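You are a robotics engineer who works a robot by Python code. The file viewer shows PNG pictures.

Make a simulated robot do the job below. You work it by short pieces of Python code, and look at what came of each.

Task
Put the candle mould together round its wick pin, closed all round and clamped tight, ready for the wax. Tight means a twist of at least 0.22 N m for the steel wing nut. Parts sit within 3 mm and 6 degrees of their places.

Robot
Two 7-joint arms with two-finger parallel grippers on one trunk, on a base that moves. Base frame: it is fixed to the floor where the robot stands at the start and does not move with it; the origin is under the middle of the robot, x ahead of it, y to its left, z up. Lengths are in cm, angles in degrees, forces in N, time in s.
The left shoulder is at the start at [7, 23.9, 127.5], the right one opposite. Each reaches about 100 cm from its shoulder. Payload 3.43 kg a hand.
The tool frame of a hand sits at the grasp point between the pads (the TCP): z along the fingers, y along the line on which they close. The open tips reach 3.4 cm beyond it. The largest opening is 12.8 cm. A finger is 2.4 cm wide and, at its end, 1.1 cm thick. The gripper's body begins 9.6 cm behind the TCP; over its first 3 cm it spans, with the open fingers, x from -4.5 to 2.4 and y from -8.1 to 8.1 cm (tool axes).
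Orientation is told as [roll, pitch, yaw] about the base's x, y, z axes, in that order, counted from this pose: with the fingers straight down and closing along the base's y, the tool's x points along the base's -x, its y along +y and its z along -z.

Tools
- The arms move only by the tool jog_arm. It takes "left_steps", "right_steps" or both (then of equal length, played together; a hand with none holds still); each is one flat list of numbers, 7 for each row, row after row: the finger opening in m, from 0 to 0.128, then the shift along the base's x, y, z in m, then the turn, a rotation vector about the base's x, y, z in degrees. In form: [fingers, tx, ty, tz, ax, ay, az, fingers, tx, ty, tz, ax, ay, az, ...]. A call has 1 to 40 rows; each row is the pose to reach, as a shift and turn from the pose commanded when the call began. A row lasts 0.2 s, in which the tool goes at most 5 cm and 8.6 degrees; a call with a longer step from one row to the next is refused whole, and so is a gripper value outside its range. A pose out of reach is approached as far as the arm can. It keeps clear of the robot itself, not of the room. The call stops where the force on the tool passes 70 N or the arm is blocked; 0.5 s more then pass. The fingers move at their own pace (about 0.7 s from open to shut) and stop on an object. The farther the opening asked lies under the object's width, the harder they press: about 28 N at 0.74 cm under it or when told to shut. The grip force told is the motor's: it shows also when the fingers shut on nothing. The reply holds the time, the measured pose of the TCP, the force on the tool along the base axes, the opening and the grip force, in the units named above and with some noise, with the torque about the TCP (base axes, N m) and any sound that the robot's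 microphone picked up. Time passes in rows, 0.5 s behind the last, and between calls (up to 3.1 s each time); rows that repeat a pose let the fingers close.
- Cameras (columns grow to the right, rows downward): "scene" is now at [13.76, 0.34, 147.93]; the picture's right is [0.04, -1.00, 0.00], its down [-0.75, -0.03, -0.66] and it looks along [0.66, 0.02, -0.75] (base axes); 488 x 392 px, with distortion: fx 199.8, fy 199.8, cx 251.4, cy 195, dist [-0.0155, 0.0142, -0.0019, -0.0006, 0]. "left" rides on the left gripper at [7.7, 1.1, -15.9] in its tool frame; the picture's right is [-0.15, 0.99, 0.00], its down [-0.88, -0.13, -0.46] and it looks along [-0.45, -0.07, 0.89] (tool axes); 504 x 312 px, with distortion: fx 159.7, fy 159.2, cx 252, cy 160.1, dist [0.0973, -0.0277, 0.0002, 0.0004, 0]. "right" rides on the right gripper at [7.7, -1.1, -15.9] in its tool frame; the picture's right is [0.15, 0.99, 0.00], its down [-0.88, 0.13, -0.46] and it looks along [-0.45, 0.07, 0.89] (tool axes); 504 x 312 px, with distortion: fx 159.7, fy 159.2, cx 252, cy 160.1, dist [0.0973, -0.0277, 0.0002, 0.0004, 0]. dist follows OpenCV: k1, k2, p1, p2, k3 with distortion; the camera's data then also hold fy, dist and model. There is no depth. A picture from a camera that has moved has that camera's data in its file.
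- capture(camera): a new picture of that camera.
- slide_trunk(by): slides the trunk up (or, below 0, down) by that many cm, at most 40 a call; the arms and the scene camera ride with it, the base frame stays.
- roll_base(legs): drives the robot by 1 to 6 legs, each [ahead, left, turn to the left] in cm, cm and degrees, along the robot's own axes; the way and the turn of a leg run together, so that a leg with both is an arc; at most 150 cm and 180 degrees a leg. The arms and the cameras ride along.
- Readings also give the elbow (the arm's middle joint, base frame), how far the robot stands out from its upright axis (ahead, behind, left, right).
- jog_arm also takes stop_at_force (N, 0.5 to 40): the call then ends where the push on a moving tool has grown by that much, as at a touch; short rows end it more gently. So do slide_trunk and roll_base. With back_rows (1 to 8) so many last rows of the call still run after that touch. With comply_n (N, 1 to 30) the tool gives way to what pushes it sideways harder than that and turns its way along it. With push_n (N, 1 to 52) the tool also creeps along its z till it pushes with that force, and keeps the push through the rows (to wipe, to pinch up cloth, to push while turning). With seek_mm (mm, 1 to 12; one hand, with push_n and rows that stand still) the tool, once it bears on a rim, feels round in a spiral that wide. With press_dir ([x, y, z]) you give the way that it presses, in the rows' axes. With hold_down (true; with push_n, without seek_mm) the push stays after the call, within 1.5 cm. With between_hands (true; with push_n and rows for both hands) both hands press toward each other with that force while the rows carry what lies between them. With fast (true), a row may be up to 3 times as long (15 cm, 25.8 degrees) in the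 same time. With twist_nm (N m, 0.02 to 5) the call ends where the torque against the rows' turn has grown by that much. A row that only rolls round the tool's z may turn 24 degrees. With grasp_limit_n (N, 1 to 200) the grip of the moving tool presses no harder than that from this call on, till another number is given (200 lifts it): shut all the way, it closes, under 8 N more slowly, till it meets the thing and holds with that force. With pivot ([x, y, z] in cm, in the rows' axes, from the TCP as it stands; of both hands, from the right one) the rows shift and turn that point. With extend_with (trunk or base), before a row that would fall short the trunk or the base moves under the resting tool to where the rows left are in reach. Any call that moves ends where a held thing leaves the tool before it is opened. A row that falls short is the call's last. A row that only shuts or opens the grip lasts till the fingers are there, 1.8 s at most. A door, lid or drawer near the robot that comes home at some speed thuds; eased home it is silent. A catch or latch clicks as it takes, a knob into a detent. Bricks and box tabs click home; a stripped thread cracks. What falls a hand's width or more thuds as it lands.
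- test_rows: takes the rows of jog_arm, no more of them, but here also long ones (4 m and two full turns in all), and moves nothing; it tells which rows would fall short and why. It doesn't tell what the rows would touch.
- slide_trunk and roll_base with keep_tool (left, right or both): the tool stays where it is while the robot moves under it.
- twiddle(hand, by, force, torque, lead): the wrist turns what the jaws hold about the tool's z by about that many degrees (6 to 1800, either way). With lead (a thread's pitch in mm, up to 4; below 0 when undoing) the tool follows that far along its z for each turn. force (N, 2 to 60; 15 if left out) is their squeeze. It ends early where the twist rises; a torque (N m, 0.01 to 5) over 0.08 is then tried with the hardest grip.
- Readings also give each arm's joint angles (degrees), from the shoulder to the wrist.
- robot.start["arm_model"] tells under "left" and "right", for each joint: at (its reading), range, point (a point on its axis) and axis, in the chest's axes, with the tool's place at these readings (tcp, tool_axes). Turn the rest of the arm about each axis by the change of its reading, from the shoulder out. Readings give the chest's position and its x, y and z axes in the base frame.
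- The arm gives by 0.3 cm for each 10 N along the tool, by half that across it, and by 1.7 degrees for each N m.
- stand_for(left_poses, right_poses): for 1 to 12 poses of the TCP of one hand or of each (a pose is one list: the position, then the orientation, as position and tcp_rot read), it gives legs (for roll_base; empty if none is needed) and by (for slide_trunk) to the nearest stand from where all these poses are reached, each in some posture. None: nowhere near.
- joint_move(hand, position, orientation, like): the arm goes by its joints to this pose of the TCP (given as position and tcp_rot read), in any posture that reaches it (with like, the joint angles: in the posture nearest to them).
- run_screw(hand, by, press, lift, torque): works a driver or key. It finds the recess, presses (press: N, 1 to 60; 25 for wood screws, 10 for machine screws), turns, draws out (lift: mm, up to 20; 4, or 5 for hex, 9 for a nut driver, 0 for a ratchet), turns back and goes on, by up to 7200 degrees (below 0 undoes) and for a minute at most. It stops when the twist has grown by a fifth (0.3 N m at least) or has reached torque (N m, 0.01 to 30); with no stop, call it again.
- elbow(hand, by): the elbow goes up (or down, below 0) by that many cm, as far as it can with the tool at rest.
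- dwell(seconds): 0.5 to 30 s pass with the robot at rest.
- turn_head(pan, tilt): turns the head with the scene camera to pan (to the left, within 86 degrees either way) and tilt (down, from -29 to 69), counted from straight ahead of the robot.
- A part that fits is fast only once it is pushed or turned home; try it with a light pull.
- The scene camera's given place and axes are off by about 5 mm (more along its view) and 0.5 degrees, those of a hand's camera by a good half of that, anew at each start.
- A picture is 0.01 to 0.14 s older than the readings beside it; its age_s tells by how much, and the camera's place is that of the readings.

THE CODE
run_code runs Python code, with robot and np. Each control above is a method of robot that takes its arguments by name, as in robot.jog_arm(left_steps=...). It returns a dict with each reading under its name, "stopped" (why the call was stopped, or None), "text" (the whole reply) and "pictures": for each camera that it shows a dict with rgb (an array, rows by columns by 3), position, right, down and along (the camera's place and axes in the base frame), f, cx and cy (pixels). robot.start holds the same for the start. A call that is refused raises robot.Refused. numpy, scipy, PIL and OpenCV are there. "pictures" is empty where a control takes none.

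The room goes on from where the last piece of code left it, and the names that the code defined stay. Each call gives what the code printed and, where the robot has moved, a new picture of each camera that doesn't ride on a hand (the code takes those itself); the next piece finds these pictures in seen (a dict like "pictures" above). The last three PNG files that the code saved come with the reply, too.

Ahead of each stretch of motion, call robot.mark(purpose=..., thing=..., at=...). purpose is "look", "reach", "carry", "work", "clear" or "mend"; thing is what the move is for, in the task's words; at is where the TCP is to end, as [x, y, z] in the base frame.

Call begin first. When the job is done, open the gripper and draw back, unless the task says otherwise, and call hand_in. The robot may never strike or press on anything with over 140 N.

Request:
begin()

```text
The code runs in /workdir/runs/start0.
time: 0.0
left_position: [65.96, 30.52, 118.36]
left_tcp_rot: [0.0, 0.1, 0.1]
left_wrist_force: [0.0, -0.2, -0.2]
left_moment: [0.0, -0.01, 0.0]
left_opening: 12.8
left_grasp_force: 0.1
left_joint angles: [100.6, 43.3, -84.1, 86.4, -83.1, 103.4, -135.6]
left_elbow: [39.64, 50.84, 133.96]
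right_position: [41.13, -16.24, 117.37]
right_tcp_rot: [-0.1, 0.2, 0.0]
right_wrist_force: [0.1, -0.5, -0.1]
right_moment: [0.02, -0.03, 0.03]
right_opening: 12.77
right_grasp_force: 0.2
right_joint angles: [90.3, 37.7, -62.9, 133.7, -70.5, 109.2, -80.6]
right_elbow: [42.52, -47.58, 129.23]
trunk travel left (down, up): [-75.5, 18.5]
robot x, y, heading: [-0.14, 0.41, -0.0]
stands out: [71.5, 29.9, 58.7, 55.9]
chest position: [0.58, 0.11, 127.43]
chest axes: [[1.0, 0.0, -0.0042], [0.0, 1.0, -0.0004], [0.0042, 0.0004, 1.0]]
head pan, tilt: [2.0, 48.5]
at 0 s; pictures: scene
```

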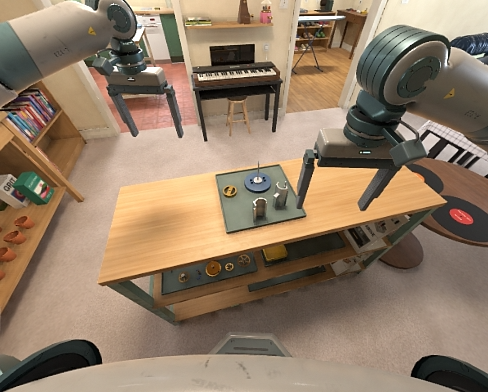

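```python
from PIL import Image
import cv2, json
print(robot.start.keys())
print(robot.start['arm_model'])
def save(p,name,scale=2,crop=None):
    im=Image.fromarray(np.asarray(p['rgb']).astype(np.uint8))
    if crop: im=im.crop(crop)
    im=im.resize((im.width*scale,im.height*scale),Image.LANCZOS)
    im.save(name)
r=robot.capture(camera='scene'); print(r.keys()); ps=r['pictures']['scene']
print({k:v for k,v in ps.items() if k!='rgb'})
save(ps,'s.png',8,(200,145,320,245))
pl=robot.capture(camera='left')['pictures']['left']; pr=robot.capture(camera='right')['pictures']['right']
save(pl,'l.png',3); save(pr,'r.png',3)
print({k:v for k,v in pl.items() if k!='rgb'})
print({k:v for k,v in pr.items() if k!='rgb'})
```

```text
dict_keys(['stopped', 'text', 'time', 'left_position', 'left_tcp_rot', 'left_wrist_force', 'left_moment', 'left_opening', 'left_grasp_force', 'left_joint angles', 'left_elbow', 'right_position', 'right_tcp_rot', 'right_wrist_force', 'right_moment', 'right_opening', 'right_grasp_force', 'right_joint angles', 'right_elbow', 'trunk travel left (down, up)', 'robot x, y, heading', 'stands out', 'chest position', 'chest axes', 'head pan, tilt', 'pictures', 'arm_model'])
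{'left': {'at': [100.61, 43.27, -84.14, 86.41, -83.07, 103.39, -135.58], 'range': [[-66.0, 170.0], [-23.0, 147.0], [-147.0, 147.0], [2.0, 144.0], [-164.0, 164.0], [-115.0, 115.0], [-172.0, 172.0]], 'point': [[6.46, 16.28, 0.07], [6.46, 23.9, 0.07], [15.65, 32.71, 1.84], [39.22, 50.89, 6.7], [48.89, 45.95, 9.65], [64.78, 30.38, 15.06], [64.82, 30.39, 9.56]], 'axis': [[0.0, -1.0, -0.0004], [-0.1882, -0.0004, 0.9821], [-0.7152, -0.6854, -0.1373], [0.256, -0.074, -0.9638], [-0.6939, 0.6801, -0.2366], [0.699, 0.7151, 0.0055], [-0.0074, -0.0004, 1.0]], 'slides': [False, False, False, False, False, False, False], 'tcp': [64.95, 30.39, -8.54], 'tool_axes': [[-1.0, -0.0012, -0.0074], [-0.0012, 1.0, 0.0004], [0.0074, 0.0004, -1.0]]}, 'right': {'at': [90.27, 37.68, -62.94, 133.75, -70.46, 109.18, -80.57], 'range': [[-66.0, 170.0], [-23.0, 147.0], [-147.0, 147.0], [2.0, 144.0], [-164.0, 164.0], [-115.0, 115.0], [-172.0, 172.0]], 'point': [[6.46, -16.38, 0.06], [6.46, -23.99, 0.06], [16.63, -31.85, 0.14], [42.13, -47.87, 1.85], [43.52, -37.69, 6.43], [39.93, -16.37, 13.93], [39.97, -16.36, 8.43]], 'axis': [[0.0, -1.0, -0.0004], [0.0089, 0.0004, -1.0], [0.7914, -0.6112, 0.0069], [-0.286, -0.3604, 0.8879], [-0.157, 0.9317, 0.3276], [-0.9865, -0.1636, -0.0075], [0.0075, 0.0003, -1.0]], 'slides': [False, False, False, False, False, False, False], 'tcp': [40.11, -16.36, -9.67], 'tool_axes': [[-1.0, 0.0002, -0.0075], [0.0002, 1.0, 0.0003], [0.0075, 0.0003, -1.0]]}}
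dict_keys(['stopped', 'text', 'taken', 'pictures'])
{'position': array([ 13.76,   0.34, 147.93]), 'right': array([ 3.520e-02, -9.994e-01,  2.000e-04]), 'down': array([-0.7514, -0.0266, -0.6593]), 'along': array([ 0.6589,  0.023 , -0.7519]), 'f': 199.8, 'cx': 251.4, 'cy': 195.0, 'fy': 199.8, 'dist': array([-0.0155,  0.0142, -0.0019, -0.0006,  0.    ]), 'model': 'radial', 'age_s': 0.025}
{'position': array([ 58.23,  31.54, 134.14]), 'right': array([1.447e-01, 9.895e-01, 3.000e-04]), 'down': array([ 0.8811, -0.129 ,  0.4551]), 'along': array([ 0.4503, -0.0656, -0.8905]), 'f': 159.7, 'cx': 252.0, 'cy': 160.1, 'fy': 159.2, 'dist': array([ 0.0973, -0.0277,  0.0002,  0.0004,  0.    ]), 'model': 'radial', 'age_s': 0.047}
{'position': array([ 33.42, -17.31, 133.45]), 'right': array([-0.1463,  0.9893, -0.001 ]), 'down': array([0.8807, 0.1307, 0.4553]), 'along': array([ 0.4506,  0.0657, -0.8904]), 'f': 159.7, 'cx': 252.0, 'cy': 160.1, 'fy': 159.2, 'dist': array([ 0.0973, -0.0277,  0.0002,  0.0004,  0.    ]), 'model': 'radial', 'age_s': 0.03}
at 0 s; pictures: s.png, l.png, r.png
```

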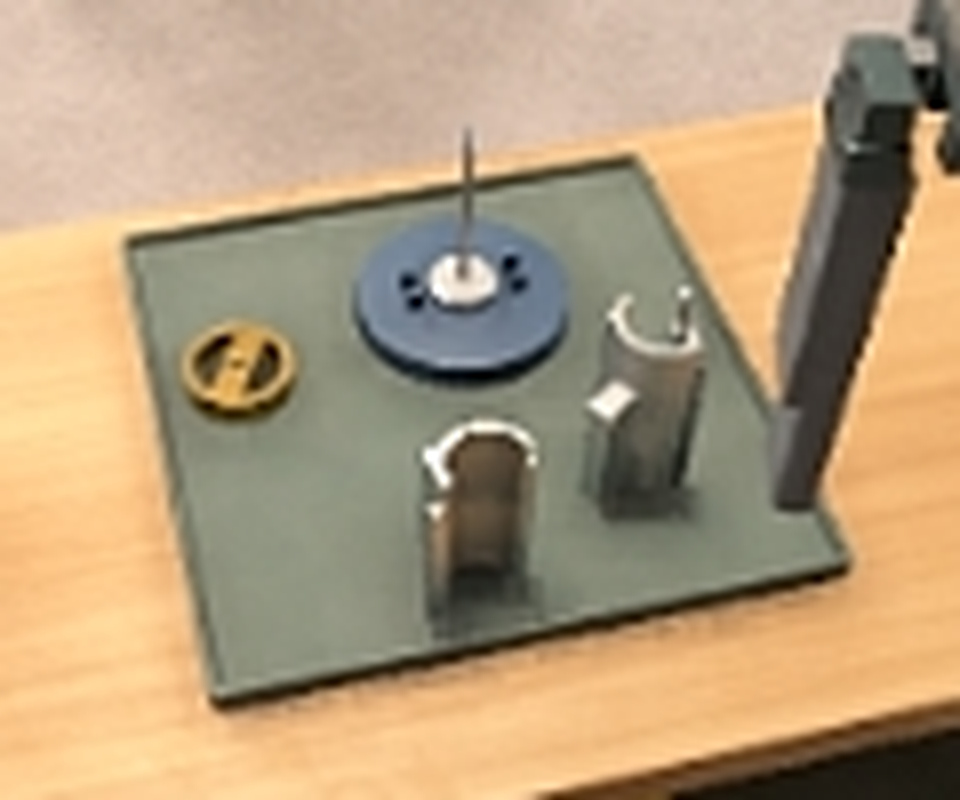

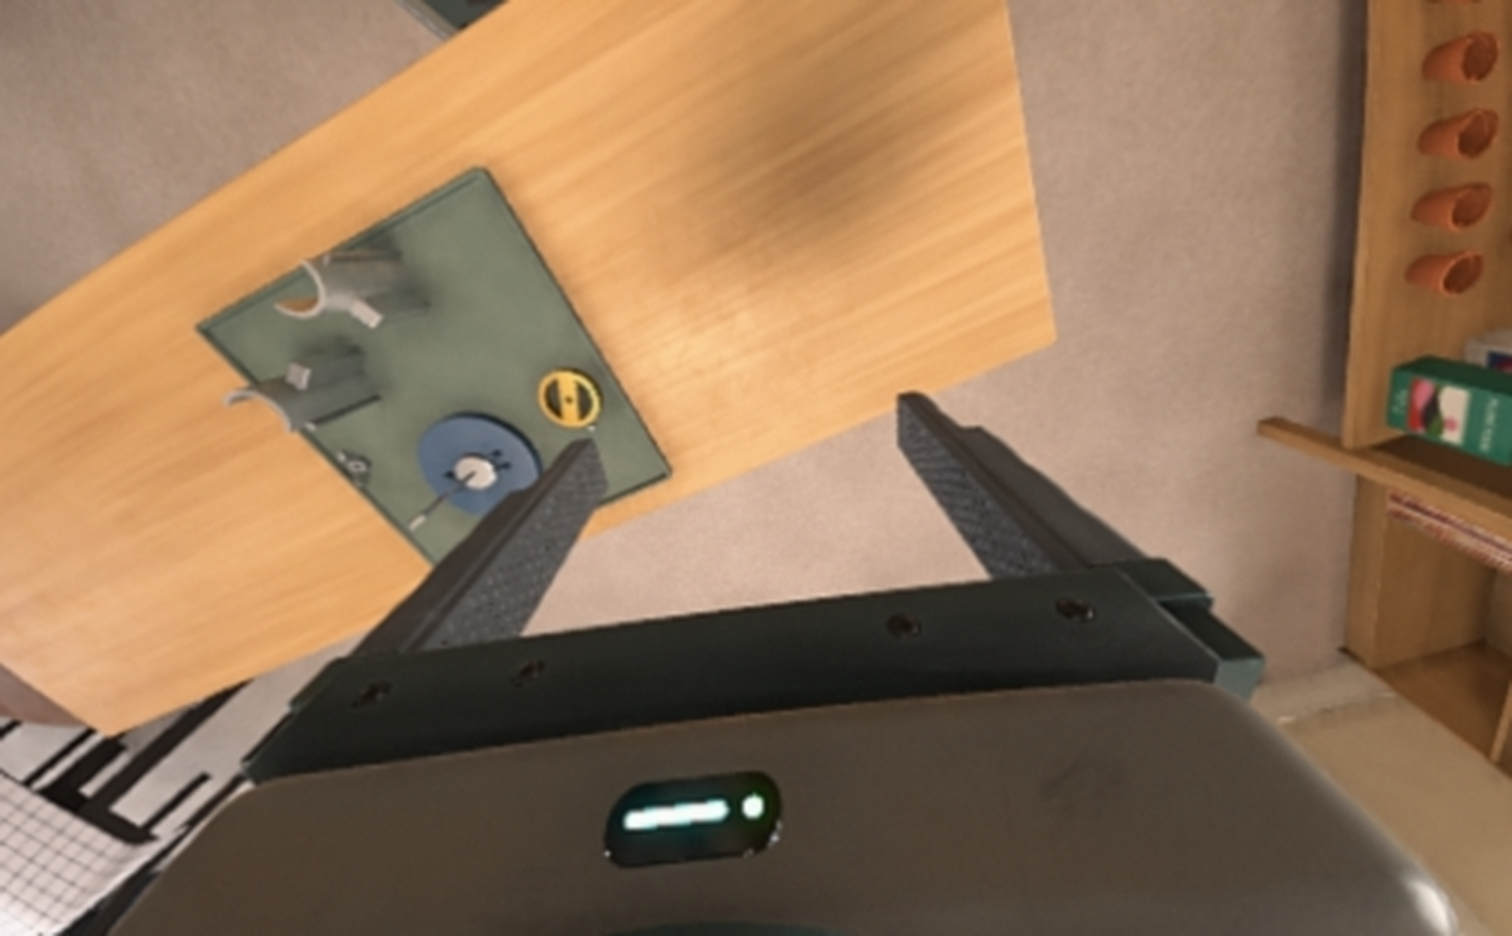

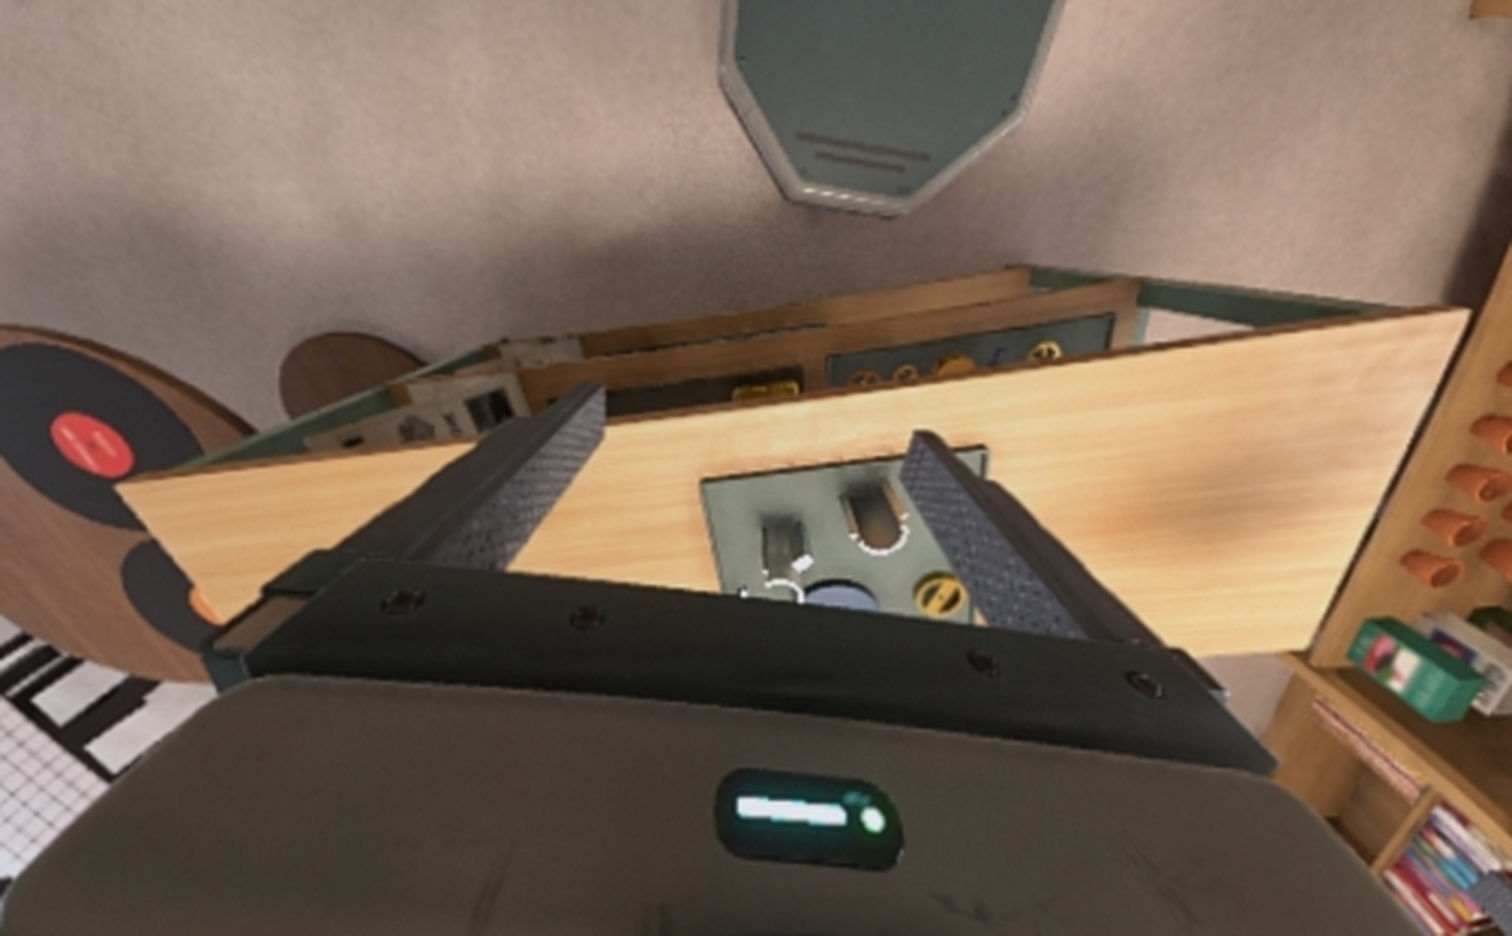

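```python
def cap(cam,n=6):
    ps=[robot.capture(camera=cam)['pictures'][cam] for _ in range(n)]
    p=dict(ps[0]); p['rgb']=np.mean([np.asarray(q['rgb']).astype(float) for q in ps],0)
    for k in ['position','right','down','along']:
        p[k]=np.mean([q[k] for q in ps],0)
    return p
def save(p,name,scale=2,crop=None,gamma=1.0):
    a=np.asarray(p['rgb']).astype(np.float32)
    if crop: a=a[crop[1]:crop[3],crop[0]:crop[2]]
    a=cv2.resize(a,None,fx=scale,fy=scale,interpolation=cv2.INTER_CUBIC)
    a=np.clip(a,0,255); a=255*(a/255)**gamma
    Image.fromarray(a.astype(np.uint8)).save(name)
S0=cap('scene',10); L0=cap('left',10); R0=cap('right',10)
save(S0,'s.png',12,(210,150,310,240))
save(L0,'l.png',7,(60,50,230,195))
save(R0,'r.png',12,(225,140,335,215))
```

```text
at 0 s; pictures: s.png, l.png, r.png
```

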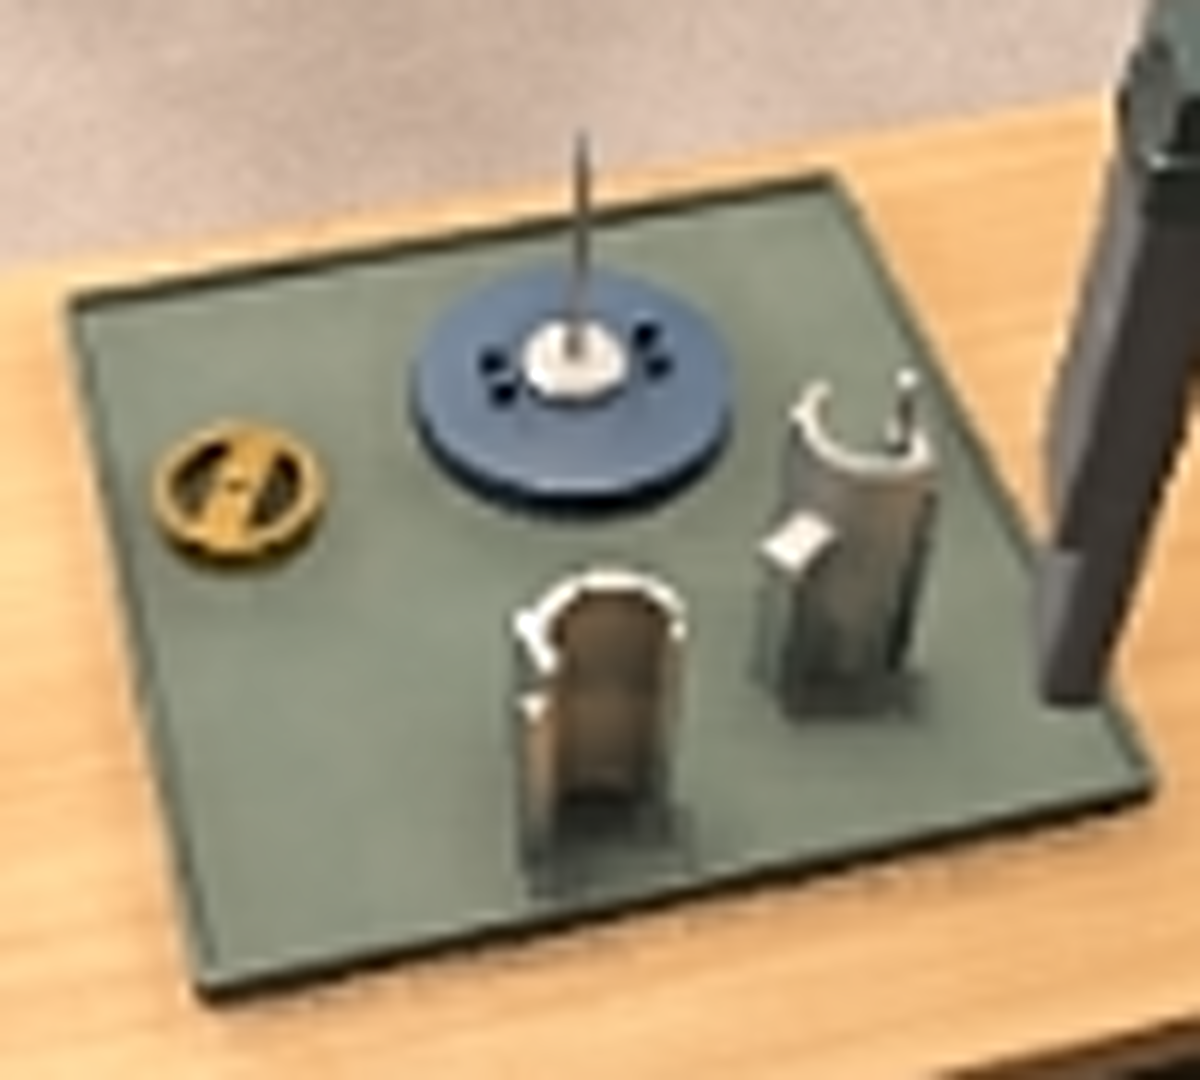

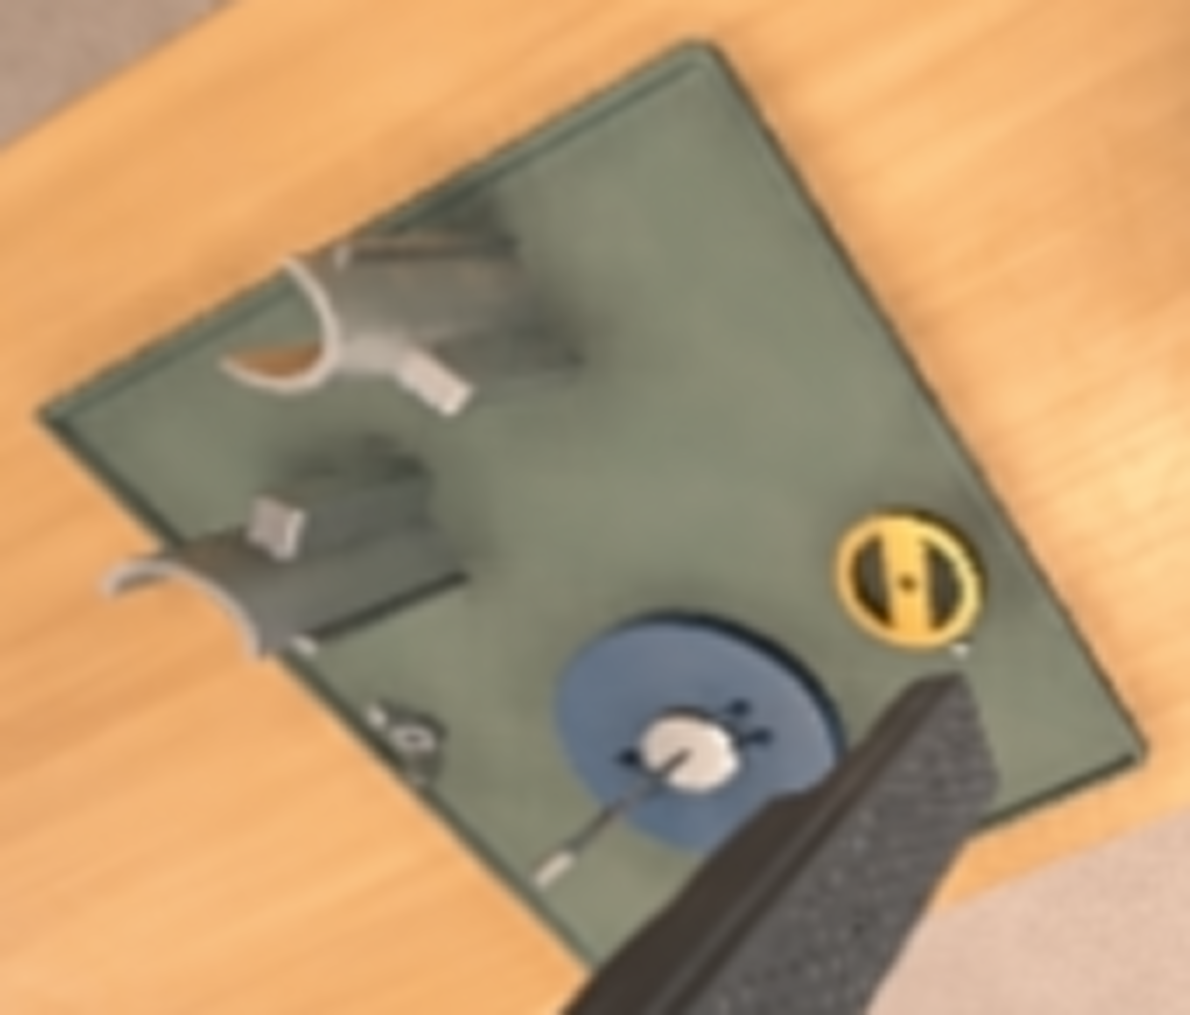

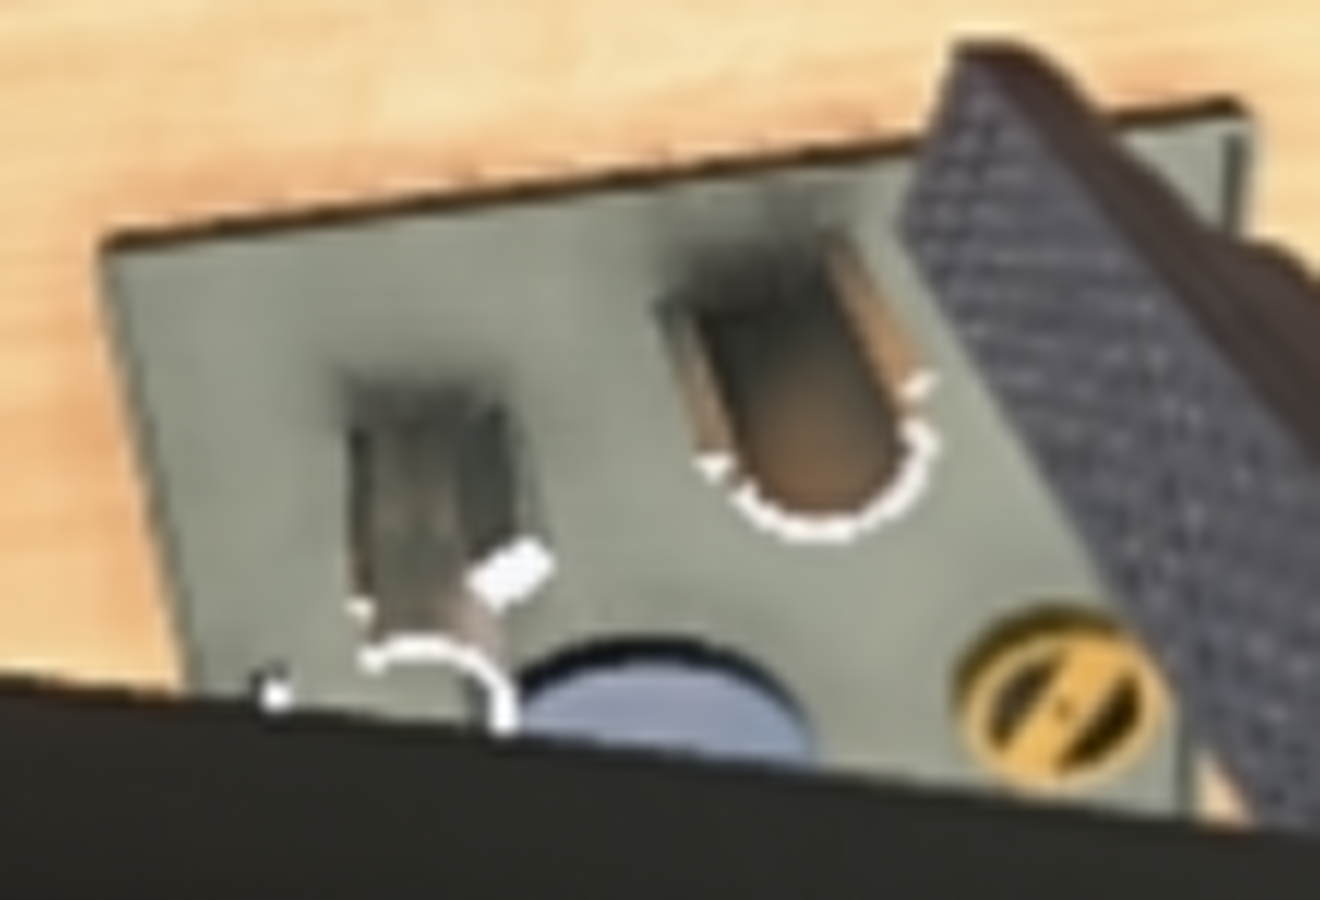

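```python
def K(p): return np.array([[p['f'],0,p['cx']],[0,p.get('fy',p['f']),p['cy']],[0,0,1.]])
def Rm(p):
    M=np.array([p['right'],p['down'],p['along']],float)
    u,s,vt=np.linalg.svd(M); return u@vt
def ray(p,uv):
    x=cv2.undistortPointsIter(np.array([[uv]],float),K(p),np.array(p['dist'],float),None,None,(3,100,1e-9))[0,0]
    d=Rm(p).T@np.array([x[0],x[1],1]); return np.array(p['position'],float),d/np.linalg.norm(d)
def proj(p,X):
    X=np.atleast_2d(np.array(X,float)); c=(X-p['position'])@Rm(p).T
    uv,_=cv2.projectPoints(c,np.zeros(3),np.zeros(3),K(p),np.array(p['dist'],float)); return uv[:,0]
def tri(obs):
    A=np.zeros((3,3));b=np.zeros(3)
    for p,uv in obs:
        o,d=ray(p,uv);M=np.eye(3)-np.outer(d,d);A+=M;b+=M@o
    X=np.linalg.solve(A,b)
    return X.round(2),[np.round(proj(p,X)[0]-uv,1).tolist() for p,uv in obs]
def onz(p,uv,z):
    o,d=ray(p,uv); return o+d*(z-o[2])/d[2]
def U(x0,y0,s): return lambda u,v:(x0+(u+.5)/s-.5,y0+(v+.5)/s-.5)
s_=U(210,150,12);l_=U(60,50,7);r_=U(225,140,12)
print('tray near left',tri([(S0,s_(200,985)),(L0,l_(703,40)),(R0,r_(1245,112))]))
print('tray near right',tri([(S0,s_(1155,775)),(L0,l_(35,410)),(R0,r_(100,255))]))
print('tray far left',tri([(S0,s_(65,295)),(L0,l_(1148,760))]))
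print('cap hole',tri([(S0,s_(238,486)),(L0,l_(907,583)),(R0,r_(1065,710))]))
print('pin foot',tri([(S0,s_(574,355)),(L0,l_(688,753))]))
print('pin top',tri([(S0,s_(582,128)),(L0,l_(537,882))]))
print('tab B',tri([(S0,s_(797,540)),(L0,l_(275,527)),(R0,r_(510,573))]))
print('A rim left end',tri([(S0,s_(548,668)),(L0,l_(285,262)),(R0,r_(912,425))]))
print('A rim right end',tri([(S0,s_(680,625)),(L0,l_(224,360)),(R0,r_(742,490))]))
print('A flange left',tri([(S0,s_(533,705)),(L0,l_(342,255)),(R0,r_(918,385))]))
print('B rim left end',tri([(S0,s_(820,385)),(L0,l_(260,655))]))
print('B rim right end',tri([(S0,s_(925,460)),(L0,l_(108,588)),(R0,r_(368,660))]))
```

```text
tray near left (array([50.55, 10.1 , 85.45]), [[1.5, 0.5], [1.0, -1.4], [0.7, 1.3]])
tray near right (array([ 59.17, -19.66,  85.85]), [[2.1, 0.1], [1.6, -1.3], [1.2, 1.4]])
tray far left (array([80.09, 18.97, 86.25]), [[0.5, -0.5], [0.5, -0.8]])
cap hole (array([69.95, 11.02, 86.68]), [[1.1, -0.1], [1.1, -1.3], [0.4, 0.8]])
pin foot (array([75.85, -0.31, 88.11]), [[0.6, -0.9], [0.9, -1.2]])
pin top (array([76.02, -0.32, 98.32]), [[0.6, -1.1], [1.2, -1.7]])
tab B (array([63.73, -7.76, 91.86]), [[1.7, -0.5], [1.9, -1.7], [0.8, 0.9]])
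A rim left end (array([ 5.586e+01, -1.000e-02,  9.494e+01]), [[1.6, -0.4], [1.9, -1.9], [0.6, 1.0]])
A rim right end (array([58.17, -3.61, 94.66]), [[1.1, -1.3], [1.8, -2.1], [0.0, 0.1]])
A flange left (array([55.73,  0.46, 93.33]), [[1.4, -0.3], [1.6, -2.1], [0.3, 1.2]])
B rim left end (array([67.48, -7.93, 95.15]), [[0.6, -0.9], [1.2, -1.3]])
B rim right end (array([ 64.64, -11.44,  94.81]), [[1.7, -0.8], [2.2, -1.5], [1.0, 0.5]])
at 0 s; pictures: none, as the robot has not moved
```

```python
for n,uv in [('near L',(98,283)),('near R',(447,202)),('far L',(120,187))]:
    print(n,onz(S0,uv,84.5).round(1))
for uv in [(795/3,200/3),(900/3,215/3),(722/3,75/3),(1030/3,120/3)]:
    print('base',onz(R0,uv,20).round(1), onz(R0,uv,30).round(1))
print(onz(S0,(228,333),25),onz(S0,(272,335),25))
print('nut',onz(L0,l_(412,738),86))
for uv in [(495,362),(503,393),(645,335),(655,365)]: print(onz(S0,s_(*uv),87.3).round(2))
poses=[[60,0,103,0,0,33],[60,0,91,0,0,33],[80,1,93,0,0,15],[82,1.5,108,0,0,15],[63.5,-7.5,91,0,0,-39],[72,-1,93,0,0,15],[70,11,88.5,0,0,15],[76,0,106,0,0,15],[73,-11,88.5,0,0,0],[76,0,102,0,0,90],[76,0,102,0,0,-90]]
print(robot.stand_for(right_poses=poses))
```

```text
near L [31.9 47.8 84.5]
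near R [ 68.2 -78.1  84.5]
far L [71.9 60.  84.5]
base [ 27.2 -10.5  20. ] [ 27.7 -11.1  30. ]
base [26.8 11.  20. ] [27.4  8.5 30. ]
base [ 10.8 -26.9  20. ] [ 12.8 -26.1  30. ]
base [ 9.6 29.9 20. ] [11.7 25.8 30. ]
[27.11359033 12.72868252 25.        ] [27.04371985 -9.73913016 25.        ]
nut [ 74.62114358 -13.69498713  86.        ]
[75.67  2.77 87.3 ]
[74.11  2.43 87.3 ]
[77.27 -2.64 87.3 ]
[75.72 -2.99 87.3 ]
{'stopped': None, 'text': 'legs: [[7.5, 7.5, 0.0], [0.0, 0.0, 15.0]]\nby: 0.0', 'legs': [[7.5, 7.5, 0.0], [0.0, 0.0, 15.0]], 'by': 0.0, 'pictures': {}}
at 0 s; pictures: scene
```

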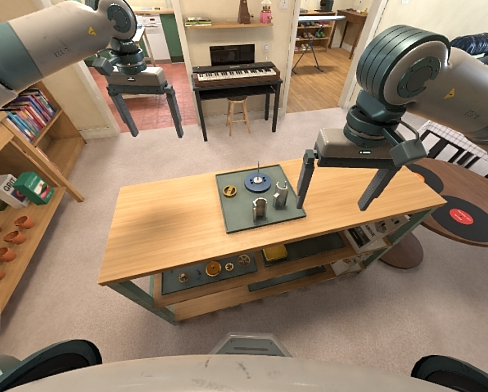

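```python
P=[[p[0]-10]+p[1:] for p in poses]
print(robot.stand_for(right_poses=P)['text'])
P=[[p[0]-7]+p[1:] for p in poses]
print(robot.stand_for(right_poses=P)['text'])
print(robot.stand_for(right_poses=[[53.5,-7.5,91,0,0,141],[62,-1,93,0,0,195]])['text'])
print(robot.stand_for(left_poses=[[53.5,-7.5,91,0,0,141],[62,-1,93,0,0,195]])['text'])
from scipy.spatial.transform import Rotation as Rot
RD=np.diag([-1.,1,-1])
def Rt(rpy): return Rot.from_euler('xyz',rpy,degrees=True).as_matrix()@RD
CAMT={'right':(np.array([7.7,-1.1,-15.9]),None),'left':(np.array([7.7,1.1,-15.9]),None)}
st=robot.start
for h,p in (('right',R0),('left',L0)):
    R=Rt(st[h+'_tcp_rot'])
    CAMT[h]=(R.T@(p['position']-st[h+'_position']),Rm(p)@R)
print(CAMT)
def vcam(h,pos,rpy):
    R=Rt(rpy); p={k:v for k,v in R0.items() if k!='rgb'}
    p['position']=np.array(pos)+R@CAMT[h][0]; M=CAMT[h][1]@R.T
    p['right'],p['down'],p['along']=M; return p
v=vcam('right',[60,0,103],[0,0,33])
print(proj(v,[[76,0,87],[70,11,86.5],[74.6,-13.7,86],[57,-2,95],[66,-9.7,95]]))
```

```text
legs: [[7.5, 7.5, 0.0]]
by: 0.0
legs: [[7.5, 7.5, 0.0]]
by: 0.0
legs: []
by: 0.0
legs: []
by: 0.0
{'right': (array([  7.7660827 ,  -1.09801611, -16.05109716]), array([[ 1.46278792e-01,  9.89243385e-01, -2.00298878e-04],
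       [-8.79092484e-01,  1.29897990e-01, -4.58609764e-01],
       [-4.53650657e-01,  6.72609634e-02,  8.88637746e-01]])), 'left': (array([  7.7557375 ,   1.03348983, -15.76648771]), array([[-1.46433066e-01,  9.89220428e-01, -5.49829618e-04],
       [-8.80047546e-01, -1.30526125e-01, -4.56595278e-01],
       [-4.51745143e-01, -6.63767701e-02,  8.89674351e-01]]))}
[[206.43022226 172.63618674]
 [258.42939358 181.09100453]
 [154.56104826 128.47625035]
 [254.97462071 110.28725883]
 [175.28930807 121.09916129]]
at 0 s; pictures: scene
```

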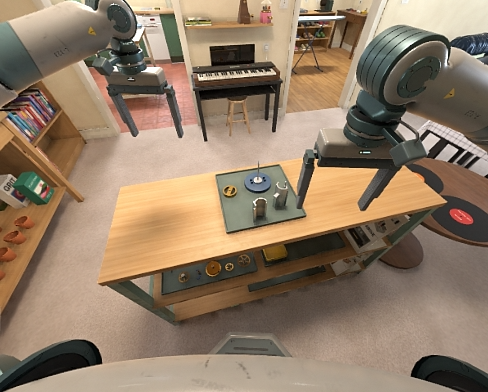

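```python
for p in poses:
    print(p, robot.stand_for(right_poses=[p])['legs'], robot.stand_for(right_poses=[[p[0]-10]+p[1:]])['text'].replace('\n',' '),'| L',robot.stand_for(left_poses=[[p[0]-10]+p[1:]])['text'].replace('\n',' '))
```

```text
[60, 0, 103, 0, 0, 33] [] legs: [] by: 0.0 | L legs: [] by: 0.0
[60, 0, 91, 0, 0, 33] [] legs: [] by: 0.0 | L legs: [] by: 0.0
[80, 1, 93, 0, 0, 15] [[7.5, 7.5, 0.0], [0.0, 0.0, 15.0]] legs: [[7.5, 0.0, 0.0]] by: 0.0 | L legs: [[7.5, 0.0, 0.0]] by: 0.0
[82, 1.5, 108, 0, 0, 15] [[7.5, 0.0, 0.0], [0.0, 0.0, 30.0]] legs: [[7.5, 7.5, 0.0]] by: 0.0 | L legs: [[7.5, -7.5, 0.0]] by: 0.0
[63.5, -7.5, 91, 0, 0, -39] [] legs: [] by: 0.0 | L legs: [] by: 0.0
[72, -1, 93, 0, 0, 15] [[7.5, 7.5, 0.0]] legs: [] by: 0.0 | L legs: [] by: 0.0
[70, 11, 88.5, 0, 0, 15] [[7.5, 15.0, 0.0]] legs: [[7.5, 0.0, 0.0]] by: 0.0 | L legs: [] by: 0.0
[76, 0, 106, 0, 0, 15] [[7.5, 0.0, 0.0], [0.0, 0.0, 15.0]] legs: [[0.0, 7.5, 0.0]] by: 0.0 | L legs: [[0.0, -7.5, 0.0]] by: 0.0
[73, -11, 88.5, 0, 0, 0] [[7.5, 7.5, 0.0]] legs: [] by: 0.0 | L legs: [[7.5, 0.0, 0.0]] by: 0.0
[76, 0, 102, 0, 0, 90] [[7.5, 0.0, 0.0], [0.0, 0.0, 15.0]] legs: [[7.5, 0.0, 0.0]] by: 0.0 | L legs: [[0.0, -7.5, 0.0]] by: 0.0
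[76, 0, 102, 0, 0, -90] [[7.5, 0.0, 0.0], [0.0, 0.0, 15.0]] legs: [[7.5, 0.0, 0.0]] by: 0.0 | L legs: [[0.0, -7.5, 0.0]] by: 0.0
at 0 s; pictures: scene
```

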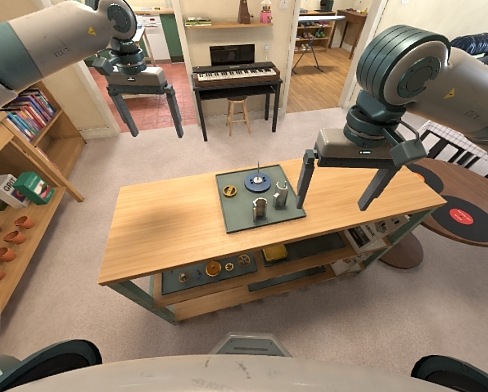

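```python
p0=np.array(st['right_position'])
for dx in (10,14):
  for p in poses+[[86,3,100,0,0,15]]:
    d=(np.array(p[:3])-[dx,0,0]-p0)/100
    print(dx,p,robot.test_rows(right_steps=[0.05,*d,0,0,p[5]])['text'][:300])
```

```text
10 [60, 0, 103, 0, 0, 33] every row is in reach
10 [60, 0, 91, 0, 0, 33] every row is in reach
10 [80, 1, 93, 0, 0, 15] every row is in reach
10 [82, 1.5, 108, 0, 0, 15] every row is in reach
10 [63.5, -7.5, 91, 0, 0, -39] every row is in reach
10 [72, -1, 93, 0, 0, 15] every row is in reach
10 [70, 11, 88.5, 0, 0, 15] every row is in reach
10 [76, 0, 106, 0, 0, 15] every row is in reach
10 [73, -11, 88.5, 0, 0, 0] every row is in reach
10 [76, 0, 102, 0, 0, 90] right hand would fall short: row 1 (row 1: joint 7 at its end (1 is at the shoulder); short by 8.1 cm and 21.0 degrees; another posture of the arm reaches the last pose; with extend_with the robot looks for a place from which the rows are in reach)
10 [76, 0, 102, 0, 0, -90] every row is in reach
10 [86, 3, 100, 0, 0, 15] every row is in reach
14 [60, 0, 103, 0, 0, 33] every row is in reach
14 [60, 0, 91, 0, 0, 33] every row is in reach
14 [80, 1, 93, 0, 0, 15] every row is in reach
14 [82, 1.5, 108, 0, 0, 15] every row is in reach
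14 [63.5, -7.5, 91, 0, 0, -39] every row is in reach
14 [72, -1, 93, 0, 0, 15] every row is in reach
14 [70, 11, 88.5, 0, 0, 15] every row is in reach
14 [76, 0, 106, 0, 0, 15] every row is in reach
14 [73, -11, 88.5, 0, 0, 0] every row is in reach
14 [76, 0, 102, 0, 0, 90] right hand would fall short: row 1 (row 1: joint 7 at its end (1 is at the shoulder); short by 6.1 cm and 18.0 degrees; another posture of the arm reaches the last pose; with extend_with the robot looks for a place from which the rows are in reach)
14 [76, 0, 102, 0, 0, -90] every row is in reach
14 [86, 3, 100, 0, 0, 15] every row is in reach
at 0 s; pictures: scene
```

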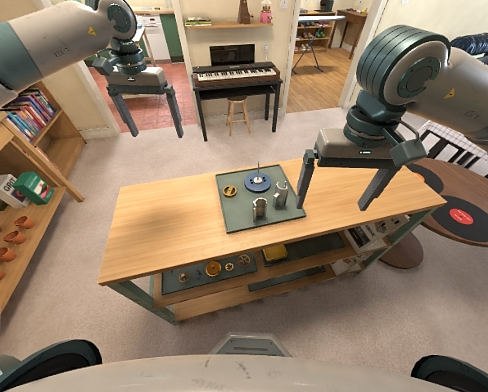

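```python
robot.mark(purpose='reach',thing='first half of the candle mould',at=[51.1,-16.2,117.4])
r=robot.roll_base(legs=[[10,0,0]]); print(r['text']); last=r
S1=cap('scene',10); L1=cap('left',10); R1=cap('right',10)
save(L1,'l.png',7,(60,20,230,170))
save(R1,'r.png',8,(205,110,355,215))
```

```text
time: 1.7
left_position: [76.11, 30.39, 118.19]
left_tcp_rot: [0.0, 0.3, 0.0]
left_wrist_force: [0.0, 0.2, -0.1]
left_moment: [0.05, 0.0, 0.01]
left_opening: 12.8
left_grasp_force: 0.0
left_joint angles: [100.6, 43.2, -84.1, 86.3, -83.0, 103.4, -135.6]
left_elbow: [49.79, 50.77, 133.79]
right_position: [51.34, -16.23, 117.52]
right_tcp_rot: [0.0, 0.3, -0.1]
right_wrist_force: [0.0, -0.6, 0.2]
right_moment: [0.0, 0.0, -0.01]
right_opening: 12.77
right_grasp_force: 0.0
right_joint angles: [90.2, 37.6, -63.0, 133.5, -70.4, 109.2, -80.7]
right_elbow: [52.53, -47.86, 128.99]
trunk travel left (down, up): [-75.5, 18.5]
robot x, y, heading: [10.04, -0.19, -0.1]
stands out: [71.8, 29.9, 58.7, 55.9]
chest position: [10.68, 0.03, 127.41]
chest axes: [[1.0, -0.0011, -0.0057], [0.0011, 1.0, -0.0003], [0.0057, 0.0003, 1.0]]
head pan, tilt: [2.0, 48.5]
at 2 s; pictures: scene, l.png, r.png
```

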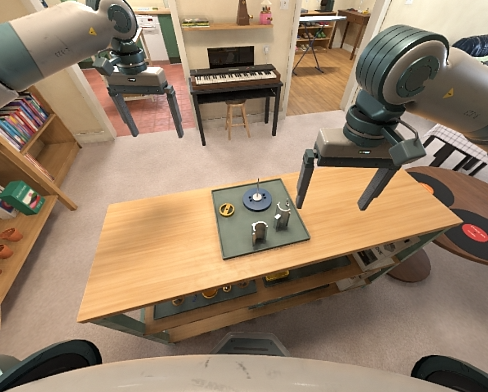

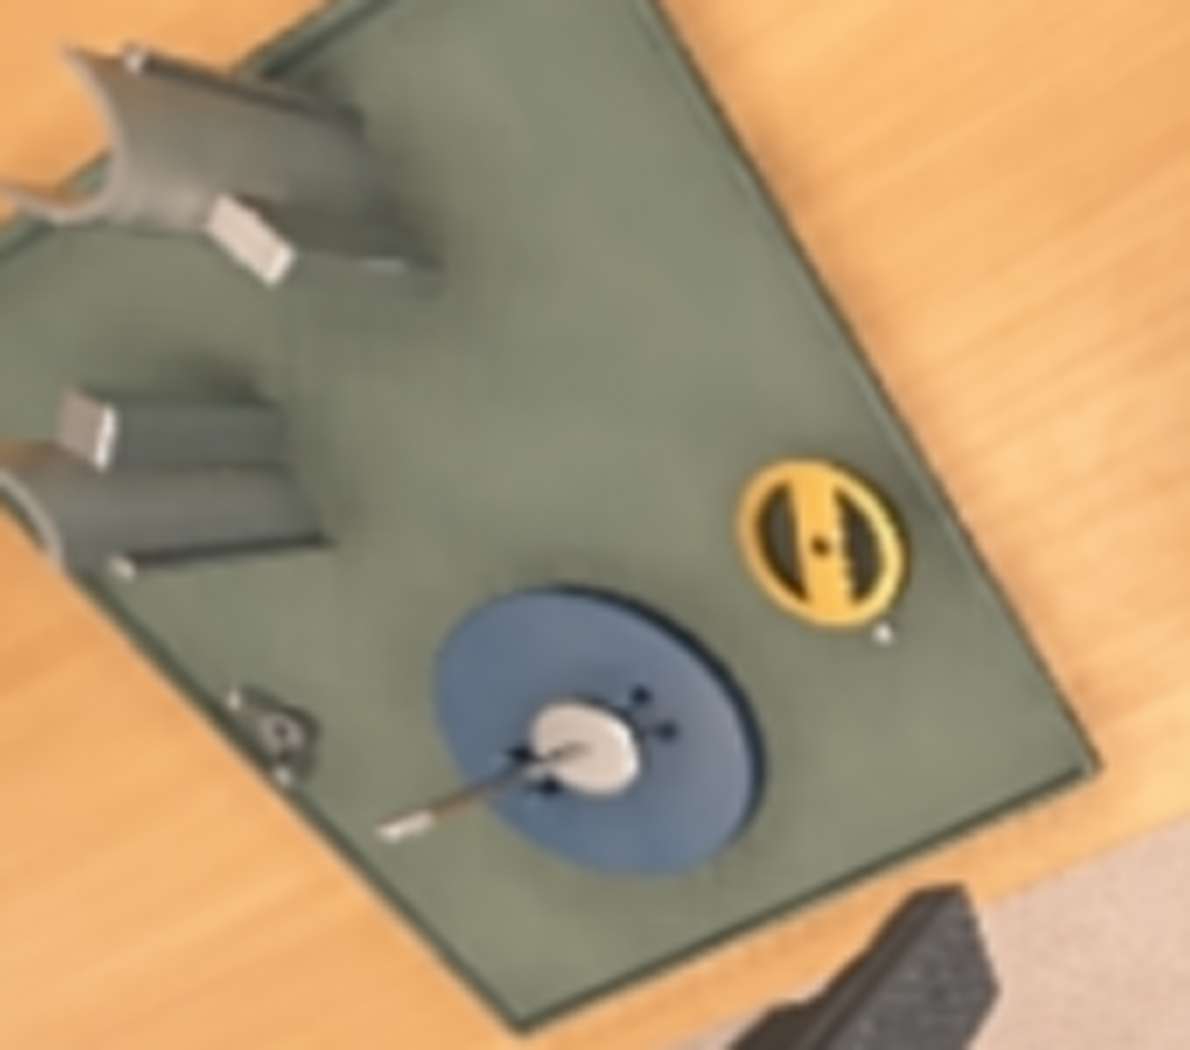

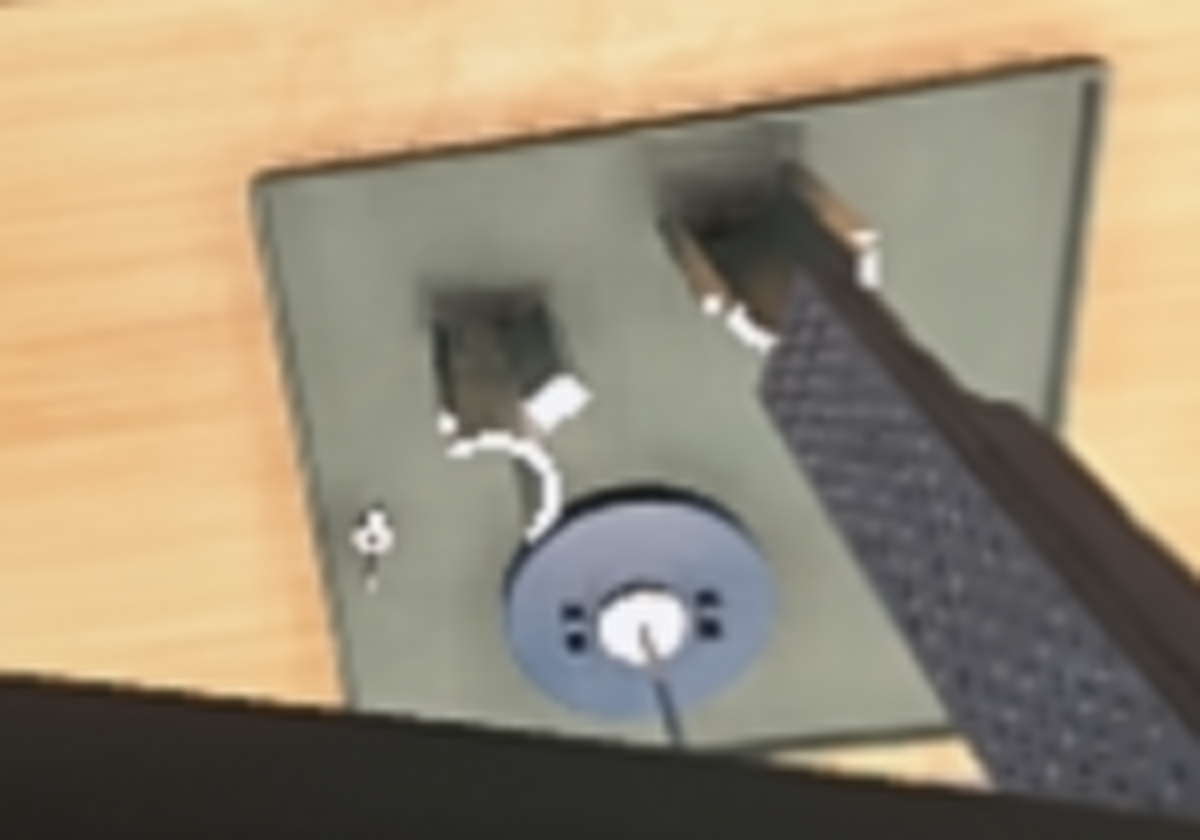

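```python
from scipy.interpolate import PchipInterpolator
CMD={}
def sync(r,h='right',op=None):
    CMD[h]=dict(p=np.array(r[h+'_position'],float),rpy=np.array(r[h+'_tcp_rot'],float),o=op if op is not None else CMD.get(h,{}).get('o',12.8))
sync(last,'right',12.8); sync(last,'left',12.8)
def plan(h,wps,v=16,w=32,nmin=2):
    # wps: list of (pos,rpy,opening); one flowing path with eased ends
    c=CMD[h]; Q=[np.r_[c['p'],c['rpy'],c['o']]]
    for p,rpy,o in wps:
        q=Q[-1].copy()
        if p is not None:q[:3]=p
        if rpy is not None:q[3:6]=rpy
        if o is not None:q[6]=o
        Q.append(q)
    Q=np.array(Q); d=np.diff(Q,axis=0)
    dt=np.maximum(np.maximum(np.linalg.norm(d[:,:3],axis=1)/v,np.linalg.norm(d[:,3:6],axis=1)/w),0.02)
    T=np.r_[0,np.cumsum(dt)]; f=PchipInterpolator(T,Q,axis=0)
    n=max(nmin,int(np.ceil(T[-1]/0.2))+2)
    while True:
        sp=np.ones(n)
        if n>=5: sp[0]=sp[-1]=0.35; sp[1]=sp[-2]=0.75
        elif n>=3: sp[0]=sp[-1]=0.6
        q=f(np.cumsum(sp)/sp.sum()*T[-1])
        Rr=Rot.from_euler('xyz',q[:,3:6],degrees=True)*Rot.from_euler('xyz',c['rpy'],degrees=True).inv()
        rows=np.c_[np.clip(q[:,6]/100,0,0.128),(q[:,:3]-c['p'])/100,Rr.as_rotvec(degrees=True)]
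        e=np.diff(np.vstack([np.zeros(7),rows]),axis=0)
        if np.linalg.norm(e[:,1:4],axis=1).max()<0.049 and np.linalg.norm(e[:,4:],axis=1).max()<8.4: break
        n+=1
    return rows,Q[-1]
def brief(r,h='right'):
    print('t',r.get('time'),'stop:',r['stopped'],'|',*[f"{k}={np.round(r[h+'_'+k],2).tolist()}" for k in ('position','tcp_rot','wrist_force','moment','opening','grasp_force')])
    known=('time','left_','right_','trunk','robot x','stands','chest','head')
    for l in r['text'].split('\n'):
        if not l.startswith(known) or 'mean' in l: print('   ',l)
def go(wps,h='right',v=16,w=32,nmin=2,hold=0,**kw):
    global last
    rows,q=plan(h,wps,v,w,nmin)
    if hold: rows=np.vstack([rows]+[rows[-1:]]*hold)
    r=robot.jog_arm(**{h+'_steps':[float(x) for x in rows.ravel()]},**kw); last=r
    if r['stopped']: sync(r,h,q[6])
    else: CMD[h]=dict(p=q[:3].copy(),rpy=q[3:6].copy(),o=q[6])
    brief(r,h); return r
robot.mark(purpose='reach',thing='first half of the candle mould',at=[60,0,101])
go([([60,0,101],[0,0,33],12.0)])
R2=cap('right',10); rR2=last
save(R2,'r.png',3); save(R2,'r2.png',7,(130,75,310,210))
```

```text
t 4.9 stop: None | position=[59.61, -0.23, 101.0] tcp_rot=[-0.2, 0.3, 33.0] wrist_force=[0.1, 0.1, 0.0] moment=[-0.01, 0.01, -0.01] opening=12.09 grasp_force=0.2
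    right joints allow a turn about the tool's z of: [290.0, -50.0]
at 5 s; pictures: scene, r.png, r2.png
```

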